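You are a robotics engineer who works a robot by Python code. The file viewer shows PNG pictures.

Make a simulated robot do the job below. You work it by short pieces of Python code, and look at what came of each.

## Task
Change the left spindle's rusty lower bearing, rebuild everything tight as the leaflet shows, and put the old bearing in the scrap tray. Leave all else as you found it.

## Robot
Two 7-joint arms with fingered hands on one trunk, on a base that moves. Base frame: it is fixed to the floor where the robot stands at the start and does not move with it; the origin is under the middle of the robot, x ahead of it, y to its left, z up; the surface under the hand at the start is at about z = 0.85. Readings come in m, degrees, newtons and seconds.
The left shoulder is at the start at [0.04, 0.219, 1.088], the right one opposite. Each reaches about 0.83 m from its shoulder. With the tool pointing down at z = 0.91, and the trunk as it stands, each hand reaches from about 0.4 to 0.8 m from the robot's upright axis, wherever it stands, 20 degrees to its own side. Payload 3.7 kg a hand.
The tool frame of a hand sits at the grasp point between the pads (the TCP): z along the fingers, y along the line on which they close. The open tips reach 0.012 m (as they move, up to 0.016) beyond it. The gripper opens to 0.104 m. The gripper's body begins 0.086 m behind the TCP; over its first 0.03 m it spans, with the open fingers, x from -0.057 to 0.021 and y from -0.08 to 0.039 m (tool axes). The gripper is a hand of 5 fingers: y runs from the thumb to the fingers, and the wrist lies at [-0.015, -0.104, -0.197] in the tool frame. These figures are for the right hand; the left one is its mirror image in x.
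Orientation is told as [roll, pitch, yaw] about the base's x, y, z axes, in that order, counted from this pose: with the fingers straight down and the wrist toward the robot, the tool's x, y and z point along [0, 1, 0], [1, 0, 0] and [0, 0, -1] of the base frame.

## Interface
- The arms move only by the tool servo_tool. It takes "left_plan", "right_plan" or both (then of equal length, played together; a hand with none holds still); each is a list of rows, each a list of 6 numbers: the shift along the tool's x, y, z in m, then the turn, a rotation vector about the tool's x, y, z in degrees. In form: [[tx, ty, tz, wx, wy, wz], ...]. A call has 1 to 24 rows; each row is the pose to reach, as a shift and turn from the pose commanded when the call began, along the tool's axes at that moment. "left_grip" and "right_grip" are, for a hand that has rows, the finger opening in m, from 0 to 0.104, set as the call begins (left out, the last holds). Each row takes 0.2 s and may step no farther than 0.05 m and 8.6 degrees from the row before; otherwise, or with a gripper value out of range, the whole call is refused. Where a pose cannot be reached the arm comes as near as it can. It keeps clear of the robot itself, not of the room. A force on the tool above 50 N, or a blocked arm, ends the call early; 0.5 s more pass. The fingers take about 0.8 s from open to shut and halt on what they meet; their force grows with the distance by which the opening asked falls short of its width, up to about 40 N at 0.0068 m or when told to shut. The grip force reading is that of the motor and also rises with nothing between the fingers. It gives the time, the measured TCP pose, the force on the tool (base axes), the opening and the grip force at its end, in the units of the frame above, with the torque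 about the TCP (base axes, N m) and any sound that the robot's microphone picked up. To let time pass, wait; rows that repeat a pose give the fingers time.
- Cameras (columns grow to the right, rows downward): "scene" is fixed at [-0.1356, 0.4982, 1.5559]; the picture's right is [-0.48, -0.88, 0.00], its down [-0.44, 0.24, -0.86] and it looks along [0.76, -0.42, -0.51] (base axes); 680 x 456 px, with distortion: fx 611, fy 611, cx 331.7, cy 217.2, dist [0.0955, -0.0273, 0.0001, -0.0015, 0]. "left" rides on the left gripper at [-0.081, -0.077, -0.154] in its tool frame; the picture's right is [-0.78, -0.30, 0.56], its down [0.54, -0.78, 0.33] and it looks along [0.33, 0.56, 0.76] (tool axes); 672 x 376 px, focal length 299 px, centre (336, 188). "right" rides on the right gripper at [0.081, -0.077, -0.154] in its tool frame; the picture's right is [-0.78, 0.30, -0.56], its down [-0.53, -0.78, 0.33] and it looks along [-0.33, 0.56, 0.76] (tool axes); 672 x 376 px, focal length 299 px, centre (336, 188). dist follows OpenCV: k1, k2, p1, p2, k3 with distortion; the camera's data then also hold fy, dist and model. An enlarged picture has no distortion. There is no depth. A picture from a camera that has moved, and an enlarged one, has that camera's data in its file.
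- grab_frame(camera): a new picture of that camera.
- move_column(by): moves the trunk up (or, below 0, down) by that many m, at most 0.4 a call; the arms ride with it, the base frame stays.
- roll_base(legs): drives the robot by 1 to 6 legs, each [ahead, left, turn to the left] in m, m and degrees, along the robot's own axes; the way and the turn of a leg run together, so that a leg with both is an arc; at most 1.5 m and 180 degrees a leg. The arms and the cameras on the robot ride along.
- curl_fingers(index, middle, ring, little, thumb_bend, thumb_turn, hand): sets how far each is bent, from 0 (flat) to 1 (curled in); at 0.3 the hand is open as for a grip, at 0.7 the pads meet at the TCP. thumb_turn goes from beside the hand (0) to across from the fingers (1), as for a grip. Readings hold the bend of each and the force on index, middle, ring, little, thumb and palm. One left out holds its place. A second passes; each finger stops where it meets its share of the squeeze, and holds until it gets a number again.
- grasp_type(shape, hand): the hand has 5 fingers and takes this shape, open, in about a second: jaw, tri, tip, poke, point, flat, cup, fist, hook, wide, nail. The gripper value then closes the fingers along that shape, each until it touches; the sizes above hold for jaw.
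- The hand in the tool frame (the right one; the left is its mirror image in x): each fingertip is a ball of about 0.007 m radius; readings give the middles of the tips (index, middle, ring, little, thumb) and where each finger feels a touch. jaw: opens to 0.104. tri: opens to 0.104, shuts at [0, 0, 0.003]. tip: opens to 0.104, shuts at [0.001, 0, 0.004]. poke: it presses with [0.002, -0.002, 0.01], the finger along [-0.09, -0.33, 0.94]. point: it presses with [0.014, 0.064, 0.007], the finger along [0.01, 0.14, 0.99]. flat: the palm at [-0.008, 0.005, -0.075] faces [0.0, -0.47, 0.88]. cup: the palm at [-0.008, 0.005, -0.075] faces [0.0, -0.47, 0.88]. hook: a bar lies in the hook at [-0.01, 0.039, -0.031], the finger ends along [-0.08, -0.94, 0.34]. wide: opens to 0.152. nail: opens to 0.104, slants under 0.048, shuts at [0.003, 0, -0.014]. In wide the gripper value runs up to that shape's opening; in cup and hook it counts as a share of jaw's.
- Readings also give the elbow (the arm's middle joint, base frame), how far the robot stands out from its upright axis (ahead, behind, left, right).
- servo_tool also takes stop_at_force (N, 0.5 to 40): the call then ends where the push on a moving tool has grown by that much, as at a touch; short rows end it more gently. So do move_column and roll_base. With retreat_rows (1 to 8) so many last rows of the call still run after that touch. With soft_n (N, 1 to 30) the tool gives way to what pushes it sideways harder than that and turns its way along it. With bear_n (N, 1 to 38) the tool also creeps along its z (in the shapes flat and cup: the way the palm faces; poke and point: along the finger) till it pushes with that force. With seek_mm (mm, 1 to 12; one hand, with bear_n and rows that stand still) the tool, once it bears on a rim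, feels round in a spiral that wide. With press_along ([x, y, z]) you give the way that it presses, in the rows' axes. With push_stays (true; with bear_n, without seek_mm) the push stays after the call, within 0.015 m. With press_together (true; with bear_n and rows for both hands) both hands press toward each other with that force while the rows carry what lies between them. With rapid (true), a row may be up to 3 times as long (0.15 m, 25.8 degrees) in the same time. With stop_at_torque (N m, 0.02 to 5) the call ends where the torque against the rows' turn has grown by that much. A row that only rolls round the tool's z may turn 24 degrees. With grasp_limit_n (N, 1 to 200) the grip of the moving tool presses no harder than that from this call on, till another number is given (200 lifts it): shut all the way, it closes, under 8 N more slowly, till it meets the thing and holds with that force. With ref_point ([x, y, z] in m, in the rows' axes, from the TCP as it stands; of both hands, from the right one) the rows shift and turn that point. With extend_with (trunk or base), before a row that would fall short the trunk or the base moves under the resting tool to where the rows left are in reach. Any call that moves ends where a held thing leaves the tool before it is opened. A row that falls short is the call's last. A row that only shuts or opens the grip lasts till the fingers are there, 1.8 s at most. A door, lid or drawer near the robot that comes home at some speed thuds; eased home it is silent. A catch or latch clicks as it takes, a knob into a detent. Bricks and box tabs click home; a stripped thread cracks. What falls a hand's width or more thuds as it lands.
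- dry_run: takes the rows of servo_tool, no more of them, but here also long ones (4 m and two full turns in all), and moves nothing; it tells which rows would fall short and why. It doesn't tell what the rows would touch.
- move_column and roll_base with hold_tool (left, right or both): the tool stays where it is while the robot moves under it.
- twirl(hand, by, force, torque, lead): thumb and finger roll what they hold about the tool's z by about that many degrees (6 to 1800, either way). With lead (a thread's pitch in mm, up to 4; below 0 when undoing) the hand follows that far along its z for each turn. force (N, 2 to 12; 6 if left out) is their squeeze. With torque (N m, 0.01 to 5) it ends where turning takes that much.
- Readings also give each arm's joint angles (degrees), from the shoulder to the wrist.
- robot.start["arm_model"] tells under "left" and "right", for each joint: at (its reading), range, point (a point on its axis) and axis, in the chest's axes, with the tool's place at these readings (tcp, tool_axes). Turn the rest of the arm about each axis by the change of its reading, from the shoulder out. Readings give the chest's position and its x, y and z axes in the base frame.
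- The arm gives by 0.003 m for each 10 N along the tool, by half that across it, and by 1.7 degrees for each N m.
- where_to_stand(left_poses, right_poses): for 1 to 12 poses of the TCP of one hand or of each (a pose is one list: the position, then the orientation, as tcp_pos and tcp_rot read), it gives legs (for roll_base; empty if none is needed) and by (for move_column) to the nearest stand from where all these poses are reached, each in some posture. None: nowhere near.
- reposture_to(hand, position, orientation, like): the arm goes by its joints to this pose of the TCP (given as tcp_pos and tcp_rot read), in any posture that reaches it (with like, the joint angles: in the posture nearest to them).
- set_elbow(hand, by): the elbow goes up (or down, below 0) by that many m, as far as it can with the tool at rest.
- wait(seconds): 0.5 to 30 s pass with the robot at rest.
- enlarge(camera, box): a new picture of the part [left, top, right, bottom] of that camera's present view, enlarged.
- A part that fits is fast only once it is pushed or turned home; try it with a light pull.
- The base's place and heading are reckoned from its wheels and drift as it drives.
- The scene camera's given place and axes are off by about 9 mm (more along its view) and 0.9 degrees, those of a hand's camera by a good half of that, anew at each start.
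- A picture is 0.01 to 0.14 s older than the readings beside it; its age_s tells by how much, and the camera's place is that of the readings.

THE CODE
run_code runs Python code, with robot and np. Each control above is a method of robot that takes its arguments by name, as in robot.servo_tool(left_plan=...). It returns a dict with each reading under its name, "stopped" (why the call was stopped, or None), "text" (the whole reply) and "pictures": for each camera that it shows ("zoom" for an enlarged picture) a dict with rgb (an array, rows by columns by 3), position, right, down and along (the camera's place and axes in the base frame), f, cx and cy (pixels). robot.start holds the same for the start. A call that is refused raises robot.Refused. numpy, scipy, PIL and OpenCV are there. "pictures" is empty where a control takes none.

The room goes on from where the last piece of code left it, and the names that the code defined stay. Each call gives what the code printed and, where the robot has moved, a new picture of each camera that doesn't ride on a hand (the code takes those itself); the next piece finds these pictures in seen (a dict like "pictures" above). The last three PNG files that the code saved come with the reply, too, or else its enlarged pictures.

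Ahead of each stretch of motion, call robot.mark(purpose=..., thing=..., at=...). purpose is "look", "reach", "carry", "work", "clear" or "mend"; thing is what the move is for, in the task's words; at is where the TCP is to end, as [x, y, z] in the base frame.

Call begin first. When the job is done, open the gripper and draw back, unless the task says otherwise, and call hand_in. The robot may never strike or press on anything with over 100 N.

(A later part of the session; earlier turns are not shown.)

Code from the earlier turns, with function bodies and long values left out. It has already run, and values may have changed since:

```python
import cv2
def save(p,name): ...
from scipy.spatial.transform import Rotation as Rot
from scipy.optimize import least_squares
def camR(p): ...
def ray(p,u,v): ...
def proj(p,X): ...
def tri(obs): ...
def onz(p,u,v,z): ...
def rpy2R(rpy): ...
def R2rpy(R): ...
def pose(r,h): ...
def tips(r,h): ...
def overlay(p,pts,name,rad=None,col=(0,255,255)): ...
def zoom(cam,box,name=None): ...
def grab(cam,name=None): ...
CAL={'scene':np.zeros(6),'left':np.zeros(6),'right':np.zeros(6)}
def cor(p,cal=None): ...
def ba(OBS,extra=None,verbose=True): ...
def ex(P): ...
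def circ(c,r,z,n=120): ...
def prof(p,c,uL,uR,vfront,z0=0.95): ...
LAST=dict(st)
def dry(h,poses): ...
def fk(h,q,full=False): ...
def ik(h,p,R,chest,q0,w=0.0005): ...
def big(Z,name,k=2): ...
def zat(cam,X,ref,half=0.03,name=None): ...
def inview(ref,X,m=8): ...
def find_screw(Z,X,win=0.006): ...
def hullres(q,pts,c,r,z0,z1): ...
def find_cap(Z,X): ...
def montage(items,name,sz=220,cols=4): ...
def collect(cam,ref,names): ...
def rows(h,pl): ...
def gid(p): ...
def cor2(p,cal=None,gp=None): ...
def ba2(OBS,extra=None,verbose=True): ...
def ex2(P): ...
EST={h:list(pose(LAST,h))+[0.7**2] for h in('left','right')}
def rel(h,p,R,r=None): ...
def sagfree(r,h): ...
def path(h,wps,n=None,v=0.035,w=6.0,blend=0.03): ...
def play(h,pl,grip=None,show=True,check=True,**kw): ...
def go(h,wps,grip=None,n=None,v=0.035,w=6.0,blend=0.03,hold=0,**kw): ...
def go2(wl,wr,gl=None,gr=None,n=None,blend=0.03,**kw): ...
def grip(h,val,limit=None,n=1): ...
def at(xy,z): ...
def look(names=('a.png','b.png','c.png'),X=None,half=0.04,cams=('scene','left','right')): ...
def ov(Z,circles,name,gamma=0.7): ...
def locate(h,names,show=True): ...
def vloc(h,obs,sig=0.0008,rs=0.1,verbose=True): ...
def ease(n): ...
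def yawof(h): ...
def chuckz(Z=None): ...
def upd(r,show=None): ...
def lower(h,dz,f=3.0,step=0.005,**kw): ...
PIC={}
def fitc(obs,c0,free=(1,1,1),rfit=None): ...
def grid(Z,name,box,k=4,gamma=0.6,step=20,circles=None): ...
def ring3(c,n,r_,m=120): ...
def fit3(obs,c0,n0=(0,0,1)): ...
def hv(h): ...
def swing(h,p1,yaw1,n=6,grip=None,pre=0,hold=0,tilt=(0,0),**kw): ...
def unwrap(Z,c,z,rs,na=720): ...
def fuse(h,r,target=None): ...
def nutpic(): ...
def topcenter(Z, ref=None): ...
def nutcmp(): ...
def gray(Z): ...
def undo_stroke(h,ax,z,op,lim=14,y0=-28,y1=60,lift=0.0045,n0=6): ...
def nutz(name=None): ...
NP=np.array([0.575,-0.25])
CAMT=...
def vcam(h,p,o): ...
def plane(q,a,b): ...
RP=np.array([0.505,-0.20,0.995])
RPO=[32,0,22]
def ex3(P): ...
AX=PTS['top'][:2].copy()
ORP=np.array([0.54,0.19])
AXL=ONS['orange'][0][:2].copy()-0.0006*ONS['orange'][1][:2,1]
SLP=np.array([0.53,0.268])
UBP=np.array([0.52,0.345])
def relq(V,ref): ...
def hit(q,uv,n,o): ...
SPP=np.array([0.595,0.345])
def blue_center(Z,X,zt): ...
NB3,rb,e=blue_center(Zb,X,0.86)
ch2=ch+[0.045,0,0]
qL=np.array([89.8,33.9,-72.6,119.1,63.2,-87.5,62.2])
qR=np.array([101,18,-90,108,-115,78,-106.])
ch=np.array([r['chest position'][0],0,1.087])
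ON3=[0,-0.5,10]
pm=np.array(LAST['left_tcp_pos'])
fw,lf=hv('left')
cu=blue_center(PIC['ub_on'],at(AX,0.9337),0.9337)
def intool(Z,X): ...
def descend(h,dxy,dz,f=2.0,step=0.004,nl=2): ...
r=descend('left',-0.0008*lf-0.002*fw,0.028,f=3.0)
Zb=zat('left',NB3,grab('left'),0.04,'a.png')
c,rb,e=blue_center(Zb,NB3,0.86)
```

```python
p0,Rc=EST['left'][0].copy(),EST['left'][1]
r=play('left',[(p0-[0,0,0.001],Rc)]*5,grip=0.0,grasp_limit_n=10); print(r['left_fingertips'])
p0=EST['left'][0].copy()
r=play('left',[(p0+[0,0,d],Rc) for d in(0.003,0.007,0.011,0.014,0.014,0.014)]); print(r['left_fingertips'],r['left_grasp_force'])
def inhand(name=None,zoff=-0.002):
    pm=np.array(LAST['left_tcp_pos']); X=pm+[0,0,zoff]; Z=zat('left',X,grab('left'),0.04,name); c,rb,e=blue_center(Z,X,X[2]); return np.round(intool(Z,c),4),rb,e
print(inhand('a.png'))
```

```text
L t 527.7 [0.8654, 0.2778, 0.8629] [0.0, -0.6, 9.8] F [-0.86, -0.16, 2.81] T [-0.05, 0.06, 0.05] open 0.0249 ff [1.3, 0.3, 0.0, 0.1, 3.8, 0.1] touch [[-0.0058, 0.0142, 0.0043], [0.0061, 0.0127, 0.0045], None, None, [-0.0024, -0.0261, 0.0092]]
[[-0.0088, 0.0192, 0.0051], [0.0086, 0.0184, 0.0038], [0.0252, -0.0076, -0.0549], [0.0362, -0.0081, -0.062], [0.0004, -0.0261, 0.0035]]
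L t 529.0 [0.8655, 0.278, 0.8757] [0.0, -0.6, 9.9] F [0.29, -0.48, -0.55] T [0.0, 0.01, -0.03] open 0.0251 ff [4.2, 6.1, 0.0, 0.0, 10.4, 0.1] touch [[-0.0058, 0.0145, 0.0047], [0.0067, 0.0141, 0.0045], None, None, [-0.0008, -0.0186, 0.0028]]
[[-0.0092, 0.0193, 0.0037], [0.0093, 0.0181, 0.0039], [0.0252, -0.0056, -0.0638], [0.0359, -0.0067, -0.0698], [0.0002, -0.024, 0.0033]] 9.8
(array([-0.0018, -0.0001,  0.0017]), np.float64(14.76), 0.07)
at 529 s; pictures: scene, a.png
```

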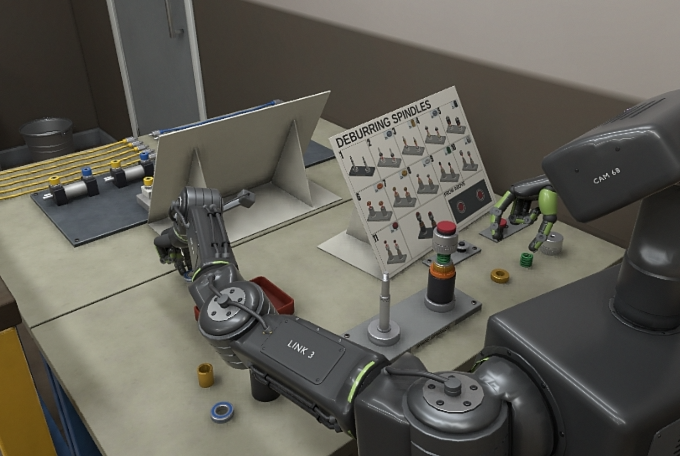

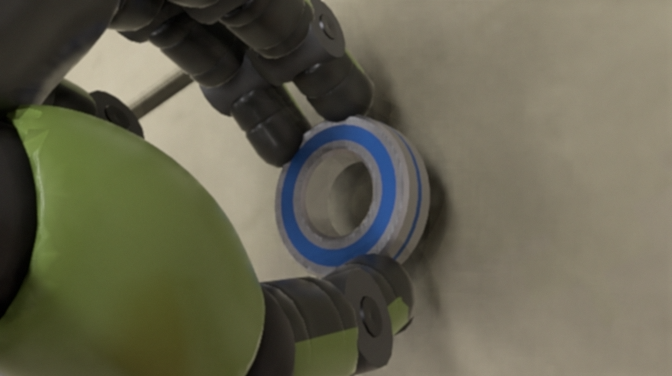

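```python
def blue_pose(Z,X,n0=(0,0,1)):
    q=cor2(Z); im=cv2.GaussianBlur(np.asarray(Z['rgb']).astype(np.float32),(0,0),0.8)
    m=((im[...,2]>1.35*im[...,0])&(im[...,2]>30)).astype(np.uint8); n,lab,stt,cen=cv2.connectedComponentsWithStats(m); u,v=proj(q,X)[0]
    k=1+np.argmax([stt[i,4]*(np.hypot(*(cen[i]-[u,v]))<120) for i in range(1,n)])
    cs=np.vstack([c[::3,0] for c in cv2.findContours((lab==k).astype(np.uint8),cv2.RETR_LIST,cv2.CHAIN_APPROX_NONE)[0]]).astype(float)
    D=np.array([ray(q,a,b)[1] for a,b in cs]); o=q['position']
    def rad(x):
        nn=np.array([x[3],x[4],1.]); P=o+D*(((x[:3]-o)@nn)/(D@nn))[:,None]; return np.linalg.norm(P-x[:3],axis=1)*1000
    c0=blue_center(Z,X,X[2])[0]; x0=np.r_[c0,n0[0],n0[1],11.5]
    def f(x):
        rr=rad(x); return np.where(rr>13.2,rr-14.95,rr-x[5])
    s=least_squares(f,x0,x_scale=[.001]*3+[.05,.05,1],loss='cauchy',f_scale=0.15); nn=np.array([s.x[3],s.x[4],1.]); nn/=np.linalg.norm(nn)
    return s.x[:3],nn,round(s.x[5],2),round(float(np.median(np.abs(s.fun))),3)
def inhand(name=None,zoff=-0.002):
    pm=np.array(LAST['left_tcp_pos']); X=pm+[0,0,zoff]; Z=zat('left',X,grab('left'),0.03,name); c,nn,ri,e=blue_pose(Z,X)
    ct=intool(Z,c); nt=(intool(Z,c+0.01*nn)-ct)/0.01
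    print('top centre in tool',np.round(ct*1000,1),'normal in tool',np.round(nt,3),'normal world',np.round(nn,3),ri,e); return c,nn
c,nn=inhand('a.png')
Z=PIC['ub']; c_,n_,ri,e=blue_pose(Z,at(UBP,0.86)); print('parked ub',c_,n_,ri,e,np.round(intool(Z,c_)*1000,1))
c_,n_,ri,e=blue_pose(Zb,NB3); print('before grip',c_,n_,ri,e,np.round(intool(Zb,c_)*1000,1))
```

```text
top centre in tool [-1.4  0.2  2.2] normal in tool [ 0.024  0.017 -1.   ] normal world [-0.001  0.023  1.   ] 11.56 0.055
parked ub [0.5208 0.3456 0.8607] [ 0.0044 -0.0004  1.    ] 11.74 0.051 [-1.4  2.3  2.9]
before grip [0.8659 0.2786 0.8606] [ 0.0052 -0.0013  1.    ] 11.62 0.059 [-1.5  1.3  2.1]
at 529 s; pictures: a.png
```

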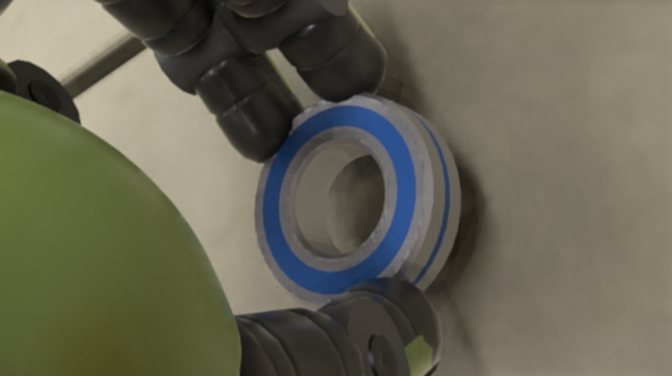

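```python
robot.mark(purpose='carry',thing='new bearing onto the left shaft',at=[AXL[0],AXL[1],0.895])
p0,Rc=EST['left'][0].copy(),EST['left'][1]; OL=[0,-1,-20]
Rl=rpy2R(OL); H=AXL+0.002*Rl[:2,1]
r=go('left',[(at(p0,0.92),Rc),([0.72,0.18,0.985],[0,-0.7,-5]),([0.56,0.065,1.035],[0,-1,-18]),(at(H,1.03),OL),(at(H,1.015),OL)],n=22,blend=0.015)
c,nn=inhand()
V=look(X=at(AX,1.0),half=0.035)
```

```text
L t 533.9 [0.5339, 0.0471, 1.0148] [0.1, -1.2, -19.7] F [-0.6, -0.7, 0.3] T [0.0, 0.01, -0.01] open 0.0233 ff [5.0, 6.5, 0.0, 0.1, 10.2, 0.0] touch [[-0.0065, 0.0139, 0.0044], [0.0066, 0.014, 0.0039], None, None, [-0.0008, -0.0184, 0.0038]]
top centre in tool [-1.4  0.1  2.9] normal in tool [ 0.042  0.01  -0.999] normal world [0.004 0.043 0.999] 11.71 0.055
at 534 s; pictures: scene, a.png, b.png, c.png
```

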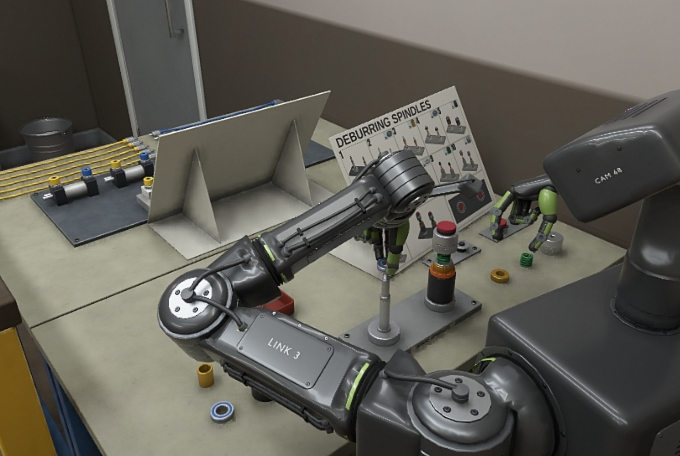

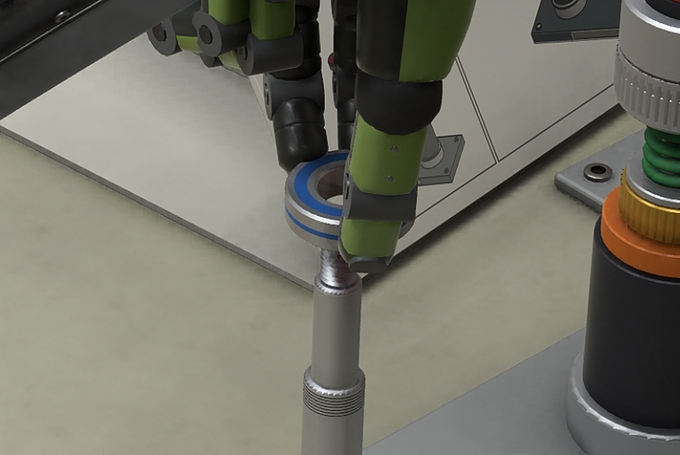

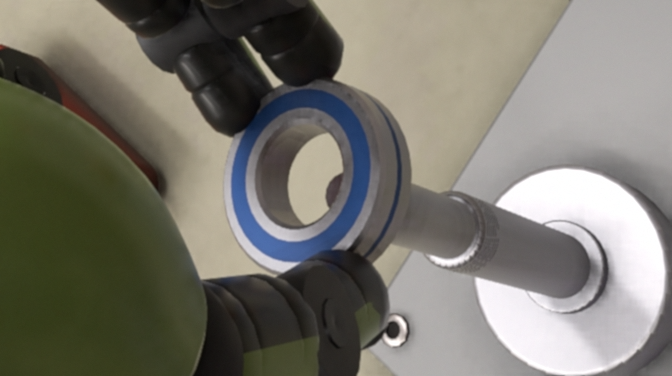

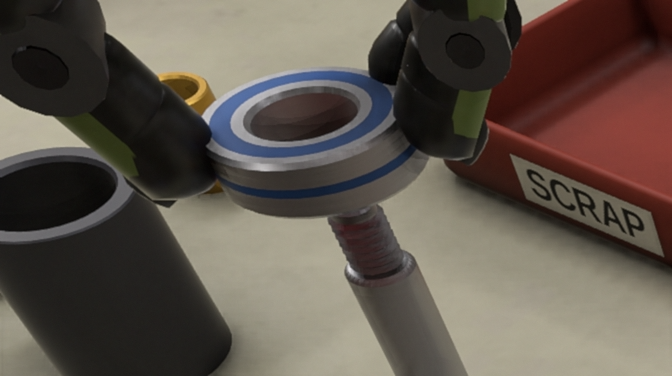

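```python
SH=at(AX,0.9815); TH=at(AX,0.9497)
Q=relq(V,dict(scene=((337.5,282),SH),right=((380,265),SH),left=((463,232),TH)))
cl=proj(cor2(V['left']),c)[0]; print(cl)
b,e=tri([(Q['right'],301,113),(Q['left'],*cl),(Q['scene'],346,180)]); print(b,e,'offset',(b[:2]-AX)*1000)
b2,e=tri([(Q['right'],301,113),(Q['left'],*cl)]); print(b2,e,'offset',(b2[:2]-AX)*1000)
print('left only',c+Q['left']['position']-cor2(V['left'])['position'],EST['left'][0])
```

```text
scene shift [-0.1 -0.  -0.1]
right shift [-1.4 -0.6 -1.8]
left shift [1.6 0.5 0.8]
[297.2303 172.6191]
[0.533  0.0468 1.0141] [0.002, 0.0019, 0.0006] offset [-0.0785 -0.968 ]
[0.5337 0.048  1.0128] [0.0018, 0.0018] offset [0.6552 0.2795]
left only [0.534  0.0474 1.0157] [0.5334 0.0482 1.015 ]
at 534 s; pictures: none, as the robot has not moved
```

```python
r=descend('left',np.array([-0.0003,0.0003]),0.047,f=2.5,step=0.005)
V=look(X=at(AX,0.96),half=0.035)
```

```text
L t 536.3 [0.5337, 0.0469, 0.9688] [0.0, -1.2, -19.7] F [0.0, -0.1, -0.2] T [-0.03, 0.01, 0.0] open 0.0241 ff [4.7, 6.8, 0.0, 0.1, 10.5, 0.1] touch [[-0.0056, 0.0139, 0.0031], [0.0067, 0.0127, 0.0041], None, None, [-0.0008, -0.0194, 0.0031]]
at 536 s; pictures: scene, a.png, b.png, c.png
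```

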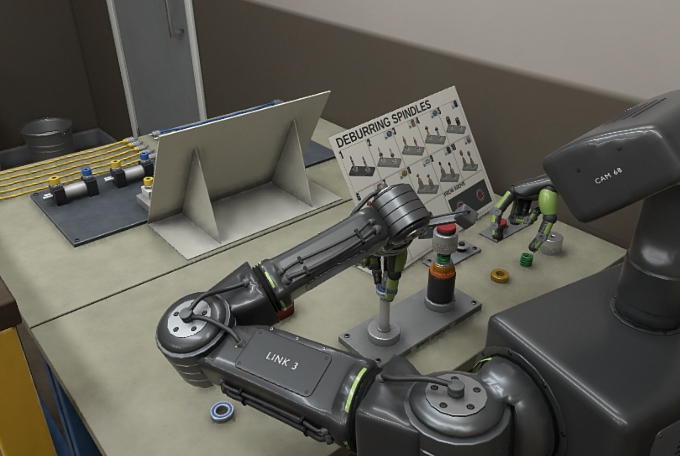

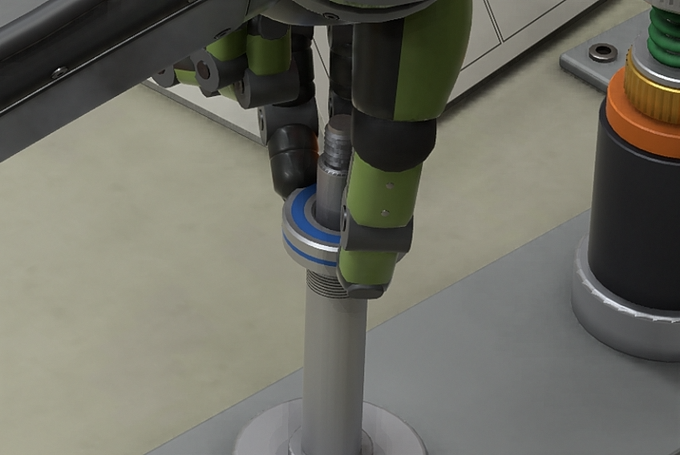

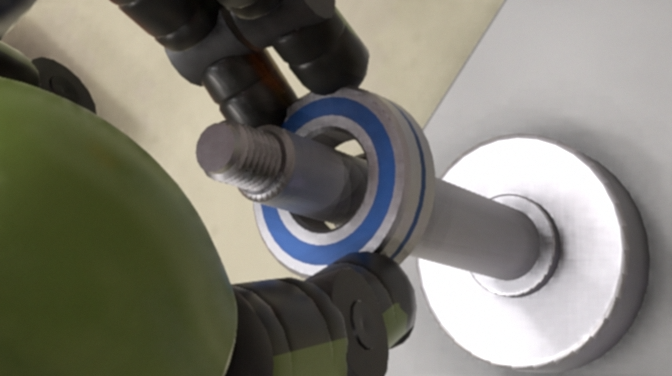

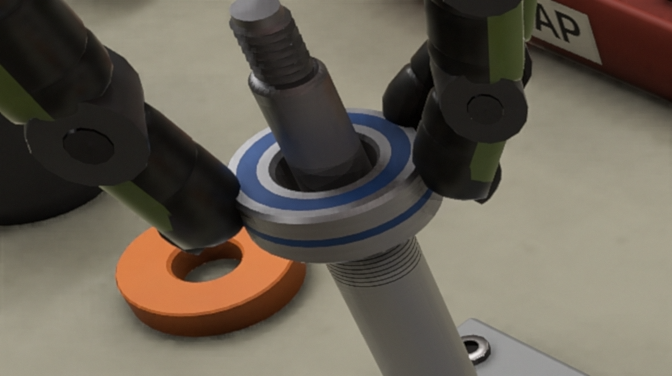

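```python
r=descend('left',np.array([0.0,0.0]),0.033,f=4,step=0.004)
V=look(X=at(AX,0.94),half=0.05,cams=('left','right'))
```

```text
L t 538.5 [0.5338, 0.0489, 0.9347] [0.1, -1.2, -19.7] F [0.5, 0.9, -0.7] T [0.01, -0.03, -0.03] open 0.0243 ff [5.1, 7.5, 0.1, 0.0, 10.4, 0.1] touch [[-0.0063, 0.0151, 0.0038], [0.0069, 0.0136, 0.0035], None, None, [0.0001, -0.0186, 0.0029]]
at 538 s; pictures: scene, a.png, b.png
```

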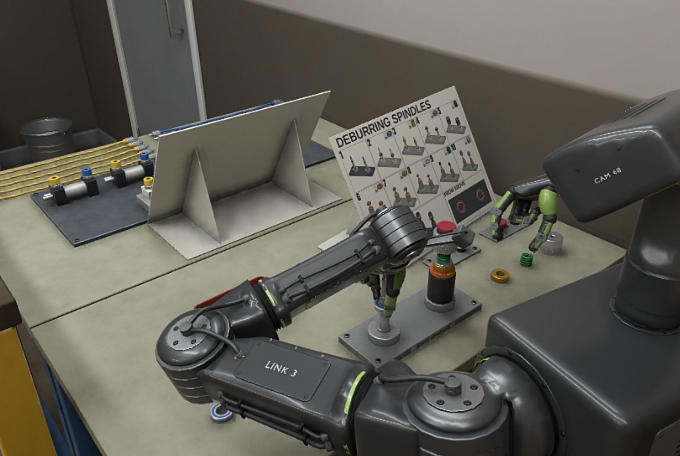

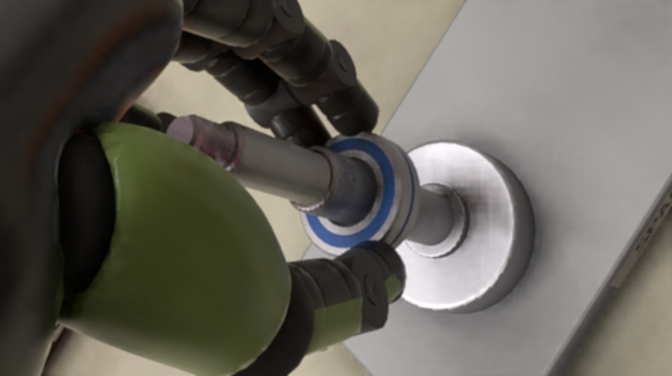

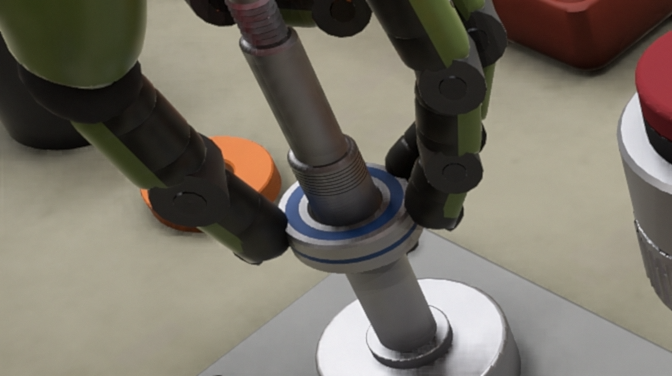

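```python
print(LAST['left_bend'],LAST['left_fingertips'])
r=upd(robot.curl_fingers(hand='left',index=0.48),'left'); print(r['left_bend'],r['left_fingertips'])
V=look(X=at(AX,0.94),half=0.05,cams=('right',))
```

```text
[0.61, 0.61, 1.0, 1.0, 0.58, 1.0] [[-0.0084, 0.0182, 0.0042], [0.0085, 0.0186, 0.0038], [0.0249, -0.0046, -0.0651], [0.0359, -0.0067, -0.0698], [0.0007, -0.0246, 0.0035]]
L t 539.4 [0.5333, 0.0496, 0.935] [0.0, -1.1, -19.7] F [0.38, 1.71, 0.27] T [-0.01, 0.02, 0.05] open 0.0357 ff [0.0, 8.4, 0.0, 0.0, 8.7, 0.1] touch [None, [0.0055, 0.015, 0.0053], None, None, [-0.0012, -0.0173, 0.0036]]
[0.54, 0.6, 1.0, 1.0, 0.59, 1.0] [[-0.0094, 0.0264, 0.0041], [0.0077, 0.0183, 0.005], [0.0249, -0.0046, -0.0651], [0.0359, -0.0067, -0.0698], [0.0005, -0.023, 0.003]]
at 539 s; pictures: scene, a.png
```

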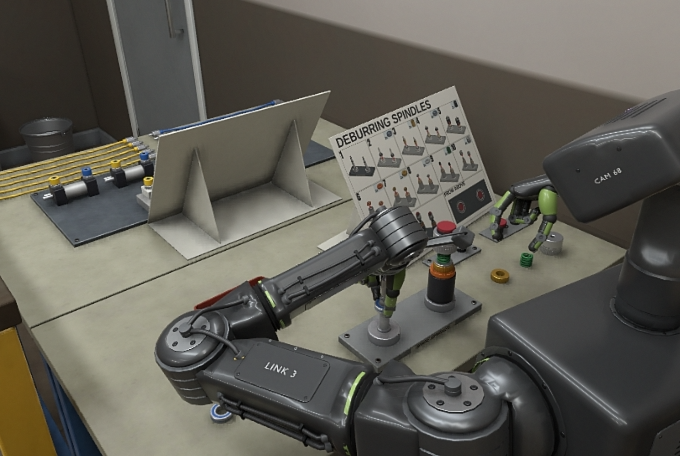

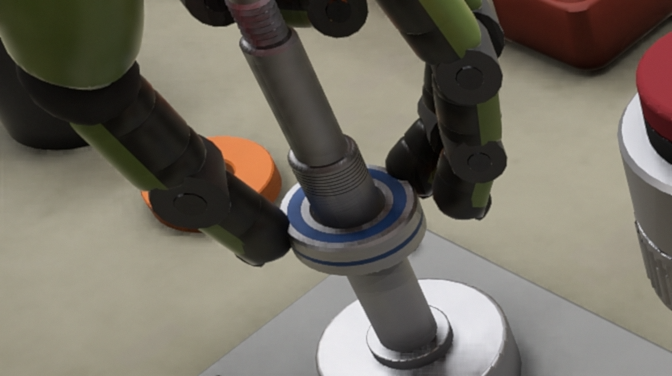

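```python
p0,Rc=EST['left'][0].copy(),EST['left'][1]
a_=p0+Rc@np.array([0.0,-0.02,0.0036]); b_=p0+Rc@np.array([0.0068,0.0165,0.0046]); axd=(b_-a_); axd[2]=0; axd/=np.linalg.norm(axd); pv=(a_+b_)/2
pl=[]
for s in ease(8):
    dR=Rot.from_rotvec(-axd*np.radians(27)*s).as_matrix(); pl.append((pv+dR@(p0-pv)-[0,0,0.004*s],dR@Rc))
print(R2rpy(pl[-1][1]),pl[-1][0])
r=play('left',pl); print(r['left_fingertips'])
V=look(X=at(AX,0.94),half=0.06,cams=('left','right'))
```

```text
[-26.6216  -5.7426 -18.2466] [0.5337 0.0506 0.9323]
L t 541.2 [0.534, 0.0518, 0.9325] [-26.7, -5.6, -18.1] F [-0.1, 2.1, -0.3] T [0.03, -0.03, 0.0] open 0.0362 ff [0.0, 8.6, 0.0, 0.0, 8.3, 0.1] touch [None, [0.0053, 0.0146, 0.0058], None, None, [-0.0019, -0.0176, 0.0041]]
[[-0.0096, 0.0278, 0.0041], [0.0077, 0.0183, 0.005], [0.0249, -0.0046, -0.0651], [0.0359, -0.0067, -0.0698], [0.0007, -0.0226, 0.0029]]
at 541 s; pictures: scene, a.png, b.png
```

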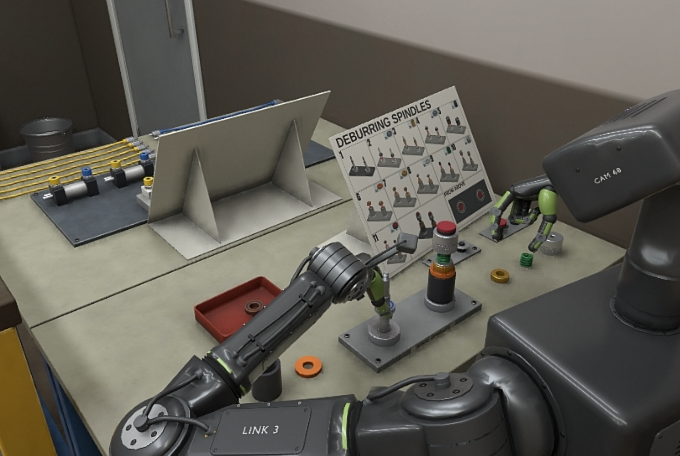

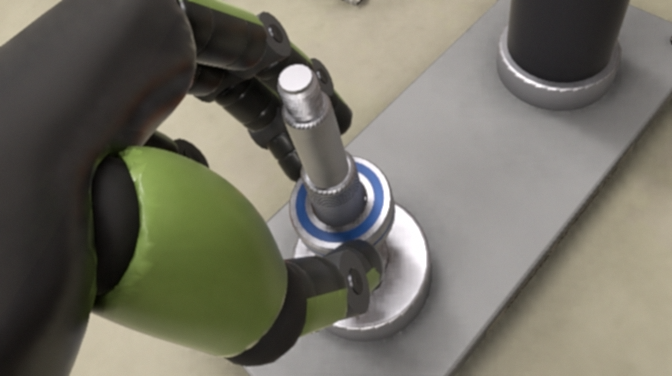

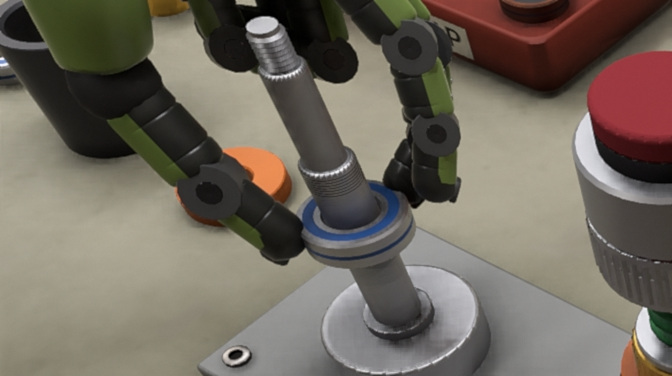

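```python
r=descend('left',np.array([0.0,0.0007]),0.042,f=5,step=0.0042)
V=look(X=at(AX,0.90),half=0.05)
```

```text
L t 544.2 [0.5331, 0.0521, 0.8964] [-26.9, -5.8, -18.1] F [0.1, 3.6, 0.4] T [0.04, -0.04, 0.0] open 0.0355 ff [0.0, 8.7, 0.0, 0.0, 8.8, 0.0] touch [None, [0.0058, 0.0156, 0.005], None, None, [-0.0012, -0.0174, 0.0046]]
STOPPED: stopped in row 11 (left hand): the force on the tool changed by as much as was asked; the commanded pose now lies on the row's line, as far along as t
at 544 s; pictures: scene, a.png, b.png, c.png
```

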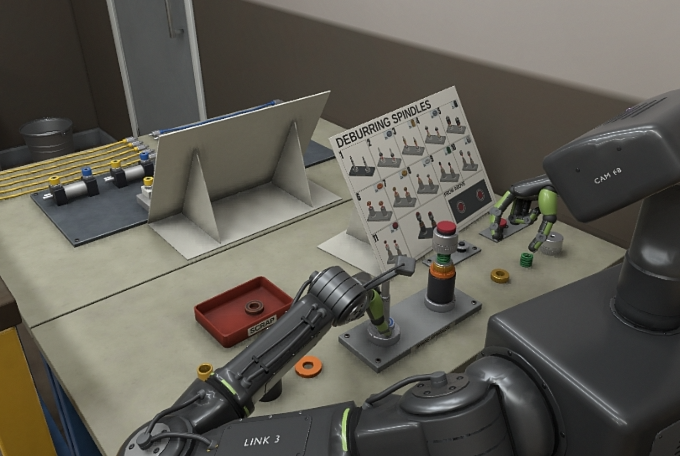

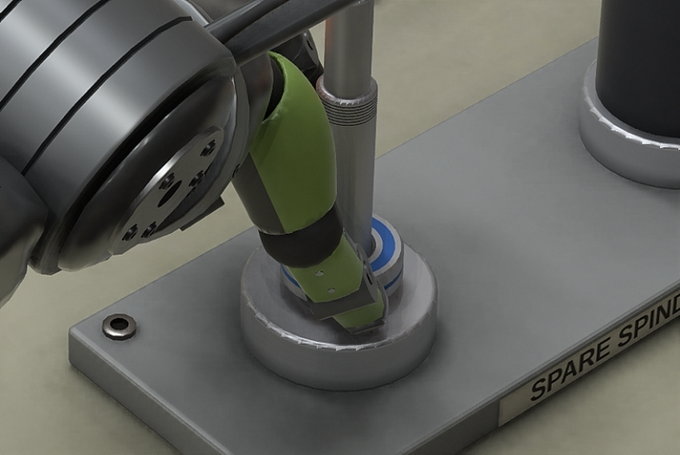

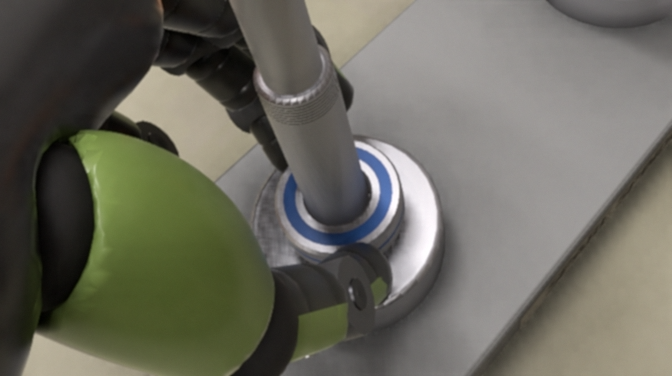

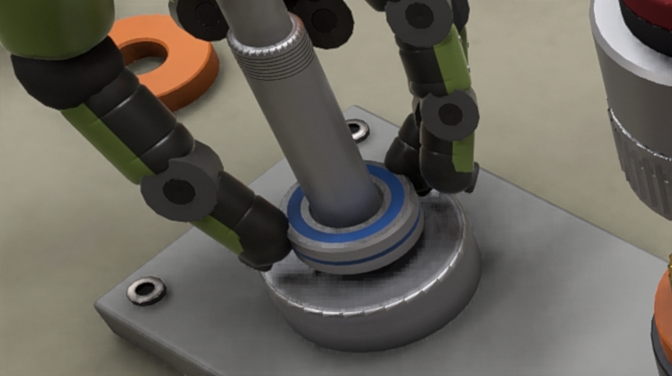

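```python
robot.mark(purpose='clear',thing='new bearing on its seat',at=[AXL[0],AXL[1],1.03])
r=grip('left',0.05); fuse('left',r)
Z=zat('right',at(AX,0.90),grab('right'),0.05,'c.png')
robot.mark(purpose='reach',thing='brass spacer',at=[0.594,0.342,0.88])
p0,Rc=EST['left'][0].copy(),EST['left'][1]; SP2=np.array([0.5938,0.342]); OS2=[0,-1,5]
r=go('left',[(at(p0,0.96),Rc),(at(p0,1.03),[-18,-4,-18]),([0.57,0.20,1.02],[-4,-1,-5]),(at(SP2,0.96),OS2),(at(SP2,0.91),OS2)],blend=0.015,v=0.03)
V=look(X=at(SP2,0.88),half=0.035,cams=('left',))
Zs=zat('scene',at(AX,0.92),grab('scene'),0.04,'b.png')
```

```text
L t 545.5 [0.5326, 0.0501, 0.8967] [-26.9, -5.8, -18.1] F [0.16, 1.05, 0.14] T [0.0, 0.01, -0.01] open 0.0504 ff [0.0, 0.0, 0.0, 0.0, 0.0, 0.0] touch None
  tips [-0.0089, 0.0312, 0.0044] [0.0002, -0.0327, 0.0028]
L t 550.2 [0.5949, 0.3436, 0.9094] [0.1, -0.8, 4.8] F [0.1, 0.5, -0.7] T [0.0, 0.01, 0.04] open 0.0502 ff [0.0, 0.1, 0.0, 0.0, 0.0, 0.0] touch None
at 550 s; pictures: scene, c.png, a.png, b.png
```

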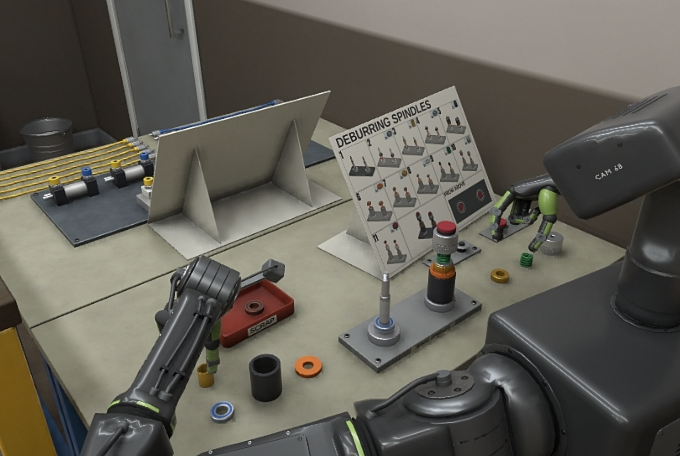

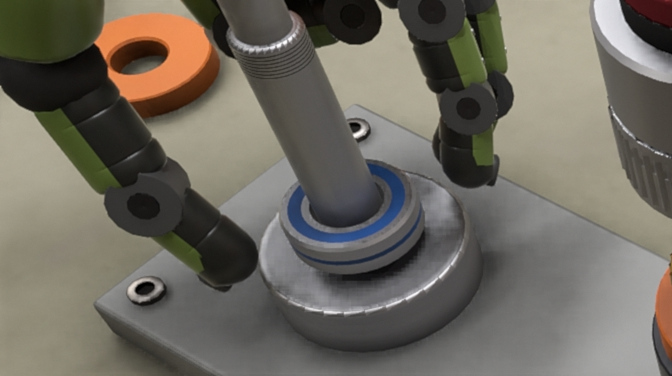

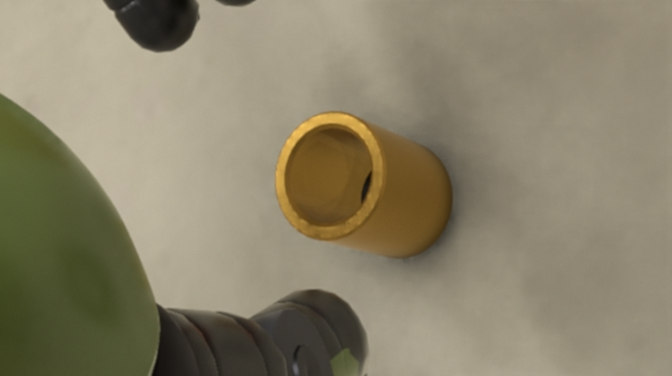

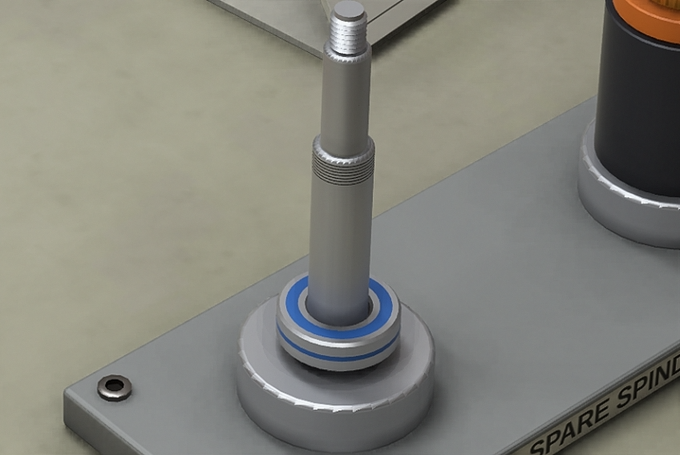

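```python
def aim(h,Z,c,want):
    """horizontal shift that brings point c onto the line x,y = want of the tool when the hand comes down"""
    ct=intool(Z,c); R=EST[h][1]; w=R@(ct-np.array([want[0],want[1],0.003])); print('in tool',np.round(ct*1000,1),'shift',np.round(w*1000,1)); return w
c,e=fitc([(cor2(V['left']),0.012,0,[(277,180),(330,112),(384,178),(325,240),(292,132),(370,133),(366,222),(291,222)])],[0.594,0.342,0.8805],(1,1,0)); print(c,e)
w=aim('left',V['left'],c,(-0.0013,0.0012))
p0=EST['left'][0].copy(); t=p0+w; t[2]=0.8802
r=go('left',[(at(t,0.898),OS2),(t,OS2)],grip=0.04,v=0.012,blend=0.005)
r=grip('left',0.0,limit=10); print(r['left_fingertips'])
V=look(X=at(SP2,0.875),half=0.035,cams=('left','right'))
```

```text
[0.5966 0.3426 0.8805] [-0.6 -0.2 -0.3 -0.2 -0.  -0.7 -0.1 -0.5]
in tool [-1.6  1.1 30.1] shift [  0.3  -0.2 -27.1]
L t 551.7 [0.5947, 0.343, 0.8797] [0.1, -0.8, 4.8] F [-0.3, 0.0, -0.5] T [-0.07, -0.01, 0.0] open 0.0406 ff [0.0, 0.0, 0.0, 0.0, 0.0, 0.0] touch None
L t 554.0 [0.595, 0.343, 0.8796] [0.0, -0.8, 4.8] F [0.0, 0.13, 0.16] T [0.0, -0.01, 0.01] open 0.0152 ff [4.1, 3.0, 0.0, 0.0, 7.4, 0.1] touch [[-0.0064, 0.0082, 0.0034], [0.0068, 0.0088, 0.0035], None, None, [0.0012, -0.012, 0.0026]]
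  tips [-0.0089, 0.0124, 0.0044] [-0.0004, -0.0185, 0.0034]
[[-0.0089, 0.0124, 0.0044], [0.0088, 0.0125, 0.0044], [0.024, -0.0079, -0.063], [0.0359, -0.0085, -0.0681], [-0.0004, -0.0185, 0.0034]]
at 554 s; pictures: scene, a.png, b.png
```

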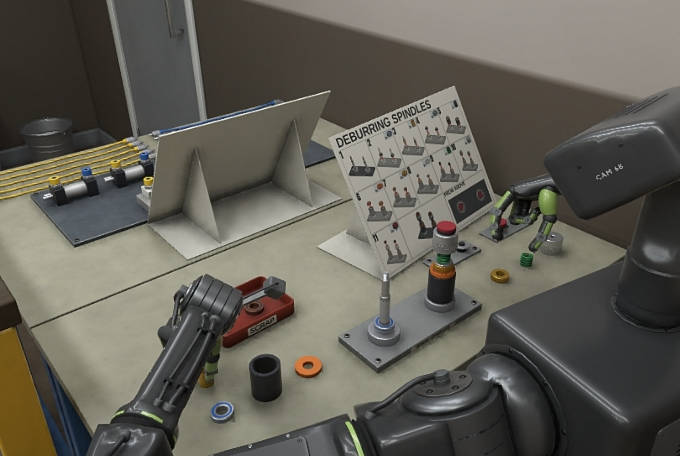

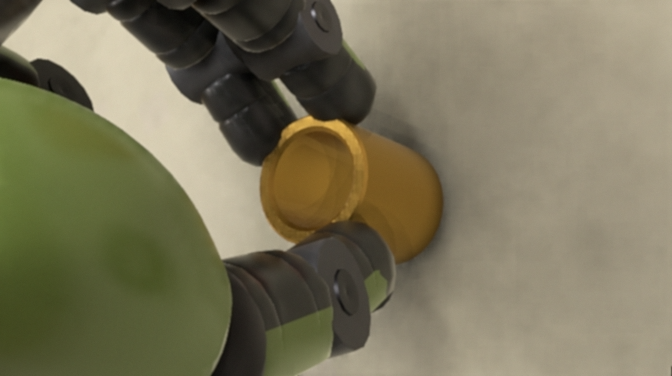

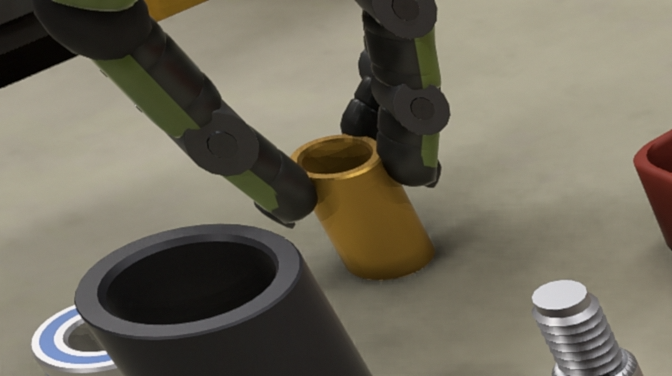

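```python
robot.mark(purpose='carry',thing='brass spacer onto the left shaft',at=[0.5335,0.048,0.924])
HL=np.array([0.5335,0.0484])
p0,Rc=EST['left'][0].copy(),EST['left'][1]
r=go('left',[(at(p0,0.95),Rc),([0.57,0.20,1.035],[0,-1,-8]),(at(HL,1.055),OL),(at(HL,1.035),OL)],blend=0.015,v=0.028)
V=look(X=at(AX,1.005),half=0.035)
```

```text
L t 558.3 [0.535, 0.0464, 1.0348] [0.2, -1.3, -19.9] F [0.6, -0.1, 0.8] T [0.0, -0.03, 0.01] open 0.0152 ff [4.5, 3.0, 0.0, 0.0, 7.2, 0.1] touch [[-0.0069, 0.0095, 0.0033], [0.0062, 0.0098, 0.0036], None, None, [-0.0001, -0.012, 0.003]]
at 558 s; pictures: scene, a.png, b.png, c.png
```

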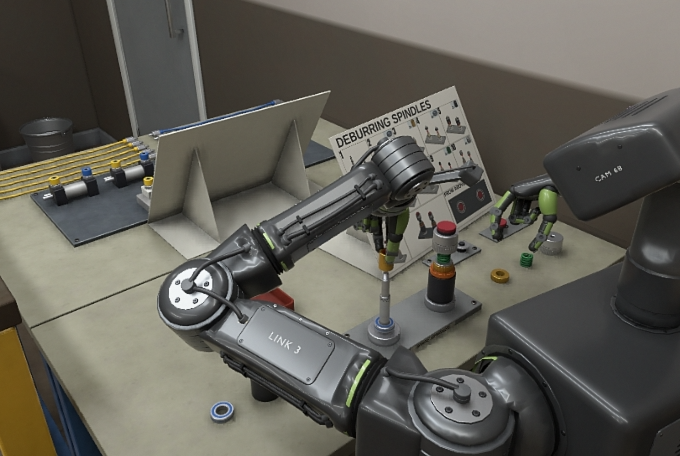

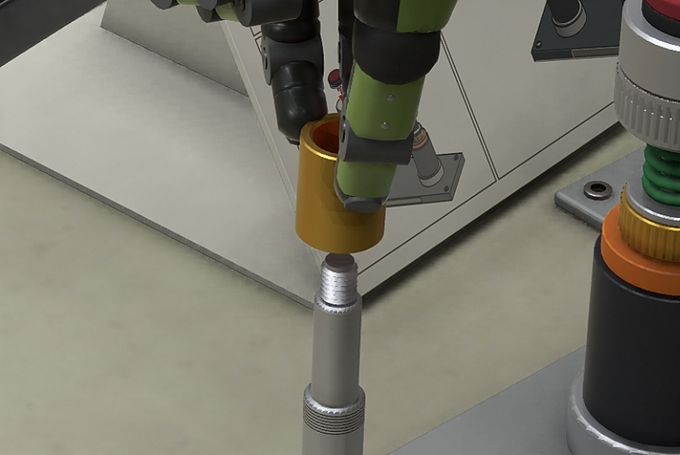

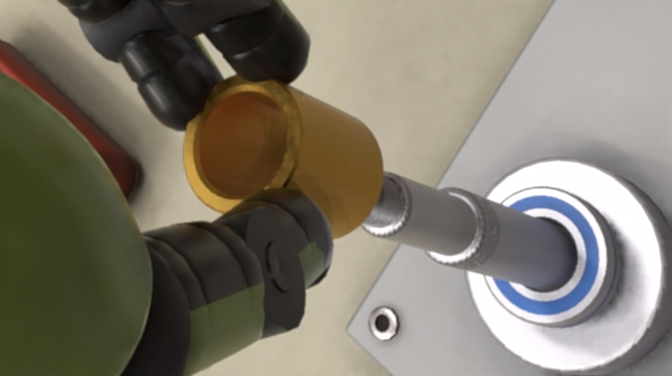

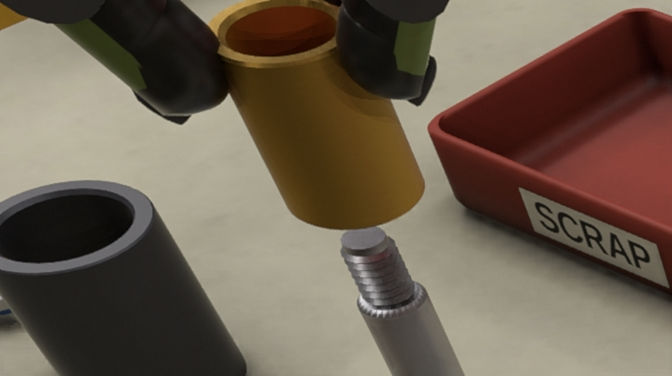

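```python
import inspect
V=look(X=np.array([0.5331,0.0477,1.0]),half=0.04)
print(LAST['left_tcp_pos'],LAST['left_tcp_rot'],LAST['left_opening'],LAST.get('left_finger forces'))
```

```text
[0.535, 0.0464, 1.0348] [0.2, -1.3, -19.9] 0.0152 [4.5, 3.0, 0.0, 0.0, 7.2, 0.1]
at 558 s; pictures: a.png, b.png, c.png
```

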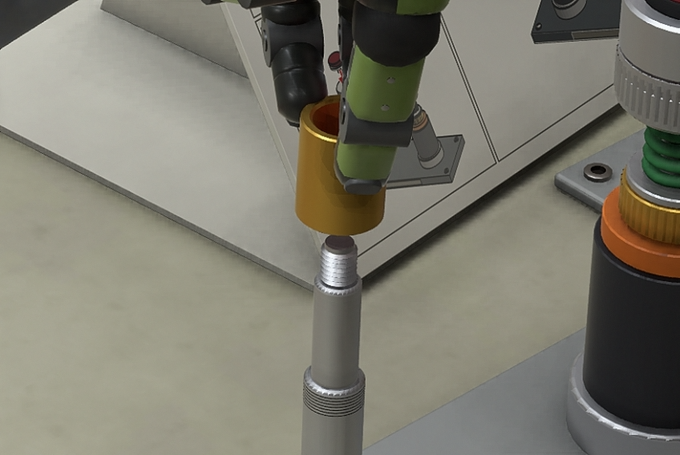

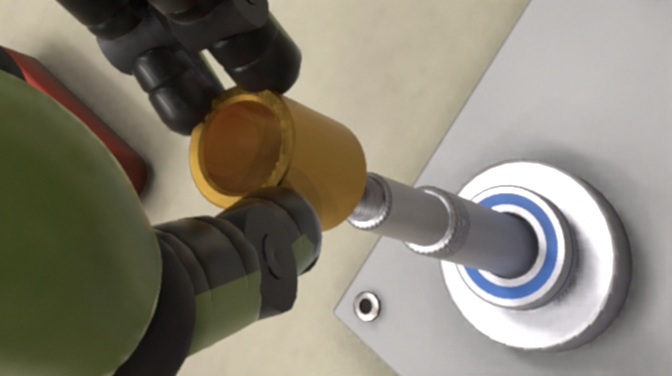

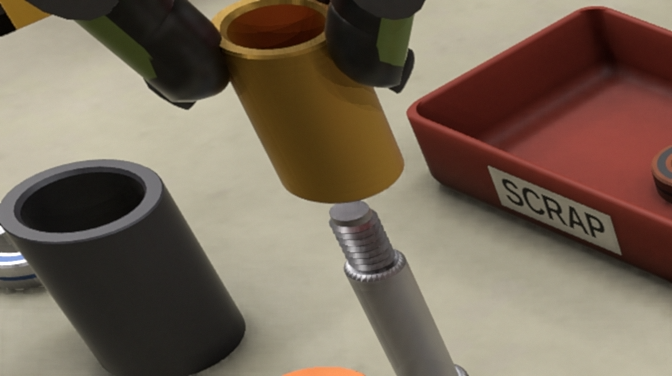

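```python
TOPX=np.array([0.5331,0.0477,0.9947])
Q=relq(V,{'scene':((339,242),TOPX),'right':((350,212),TOPX)})
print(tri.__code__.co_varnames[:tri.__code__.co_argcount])
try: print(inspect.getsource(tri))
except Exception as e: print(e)
for k in Q:
    for z in (0.9947,0.9815,0.95,1.005,1.035):
        print(k,z,np.round(proj(Q[k],np.array([0.5331,0.0477,z])),1))
```

```text
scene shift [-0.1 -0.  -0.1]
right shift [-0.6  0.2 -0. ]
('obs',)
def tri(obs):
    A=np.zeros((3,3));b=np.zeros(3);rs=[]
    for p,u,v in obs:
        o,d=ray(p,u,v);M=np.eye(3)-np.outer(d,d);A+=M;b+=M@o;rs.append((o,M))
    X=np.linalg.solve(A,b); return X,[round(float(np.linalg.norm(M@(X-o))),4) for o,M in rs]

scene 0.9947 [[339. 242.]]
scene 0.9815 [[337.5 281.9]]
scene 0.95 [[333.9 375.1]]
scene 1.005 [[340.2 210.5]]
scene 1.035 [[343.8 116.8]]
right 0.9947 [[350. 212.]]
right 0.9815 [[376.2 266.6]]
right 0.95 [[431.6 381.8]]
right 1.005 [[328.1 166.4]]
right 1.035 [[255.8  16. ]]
at 558 s; pictures: none, as the robot has not moved
```

```python
b,_=tri([(Q['scene'],340.5,214),(Q['right'],345,175)]); t,_2=tri([(Q['scene'],343,118),(Q['right'],274,24)])
print(b,_,t,_2,(b-TOPX)*1000)
```

```text
[0.5349 0.0464 1.0026] [0.0003, 0.0003] [0.5352 0.0466 1.0332] [0.0001, 0.0001] [ 1.8417 -1.2545  7.898 ]
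at 558 s; pictures: none, as the robot has not moved
```

```python
robot.mark(purpose='carry',thing='brass spacer onto the left spindle shaft',at=[0.5332,0.0477,0.926])
r=descend('left',np.array([-0.0018,0.0012]),0.047,f=2.5,step=0.005)
V=look(X=np.array([0.5331,0.0477,0.96]),half=0.04)
```

```text
L t 561.2 [0.5318, 0.0498, 0.9885] [0.2, -1.3, -19.9] F [0.5, -0.3, -1.4] T [-0.02, 0.0, -0.01] open 0.0156 ff [5.4, 3.1, 0.0, 0.0, 7.6, 0.1] touch [[-0.0051, 0.0075, 0.0042], [0.0068, 0.0089, 0.004], None, None, [0.0001, -0.0137, 0.0029]]
at 561 s; pictures: scene, a.png, b.png, c.png
```

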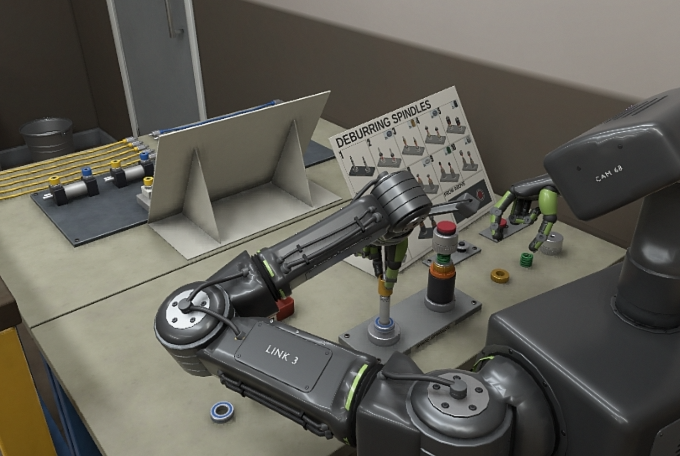

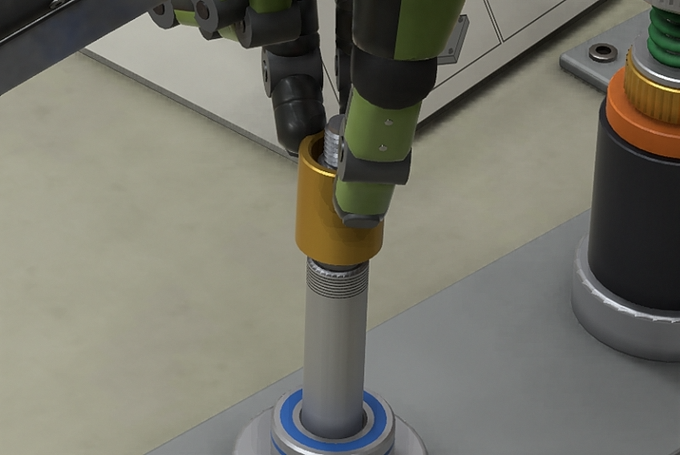

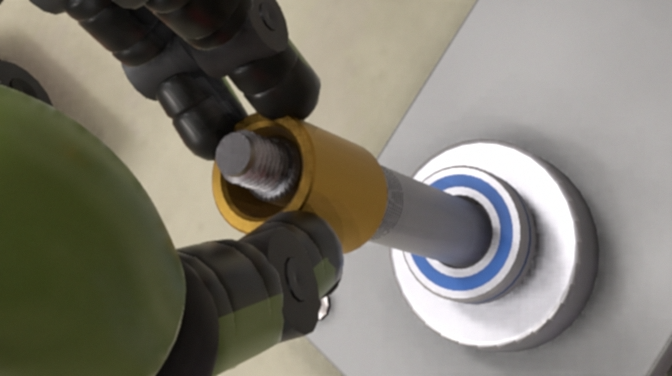

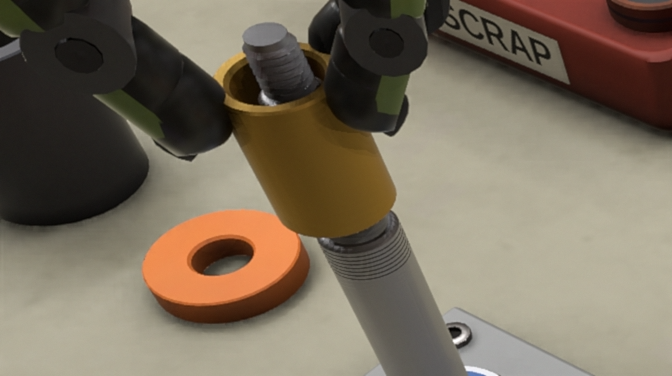

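```python
Q=relq(V,{'scene':((339.5,123),TOPX),'right':((265,36),TOPX)})
for k in Q:
    for z in (0.9947,0.987,0.9565,0.95,0.93):
        print(k,z,np.round(proj(Q[k],np.array([0.5331,0.0477,z])),1))
def circ(q,c,r,n=72):
    a=np.linspace(0,2*np.pi,n); return np.array([proj(q,np.array([c[0]+r*np.cos(t),c[1]+r*np.sin(t),c[2]]))[0] for t in a])
from PIL import Image, ImageDraw
def ovl(q,circs,name,s=2):
    im=Image.fromarray(np.asarray(q['rgb']).astype(np.uint8)); im=im.resize((im.width*s,im.height*s),Image.BICUBIC); d=ImageDraw.Draw(im)
    for c,r,col in circs:
        P=(circ(q,c,r)+0.5)*s; d.line([tuple(x) for x in P],fill=col,width=1)
    im.save(name)
for k,nm in (('scene','a.png'),('right','b.png')):
    ovl(Q[k],[((0.5331,0.0477,0.9565),0.012,'red'),((0.5331,0.0477,0.9865),0.012,'red'),((0.5331,0.0477,0.948),0.0085,'cyan'),((0.5331,0.0477,0.92),0.0085,'cyan'),((0.5331,0.0477,0.9947),0.0045,'cyan')],nm)
```

```text
scene shift [-0.4 -0.7  0.1]
right shift [-0.4  0.1 -0. ]
scene 0.9947 [[339.5 123. ]]
scene 0.987 [[338.6 146.5]]
scene 0.9565 [[335.1 237.7]]
scene 0.95 [[334.4 256.8]]
scene 0.93 [[332.2 314.7]]
right 0.9947 [[265.  36.]]
right 0.987 [[282.4  72.2]]
right 0.9565 [[344.6 201.3]]
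right 0.95 [[356.6 226.1]]
right 0.93 [[391.  297.7]]
at 561 s; pictures: a.png, b.png
```

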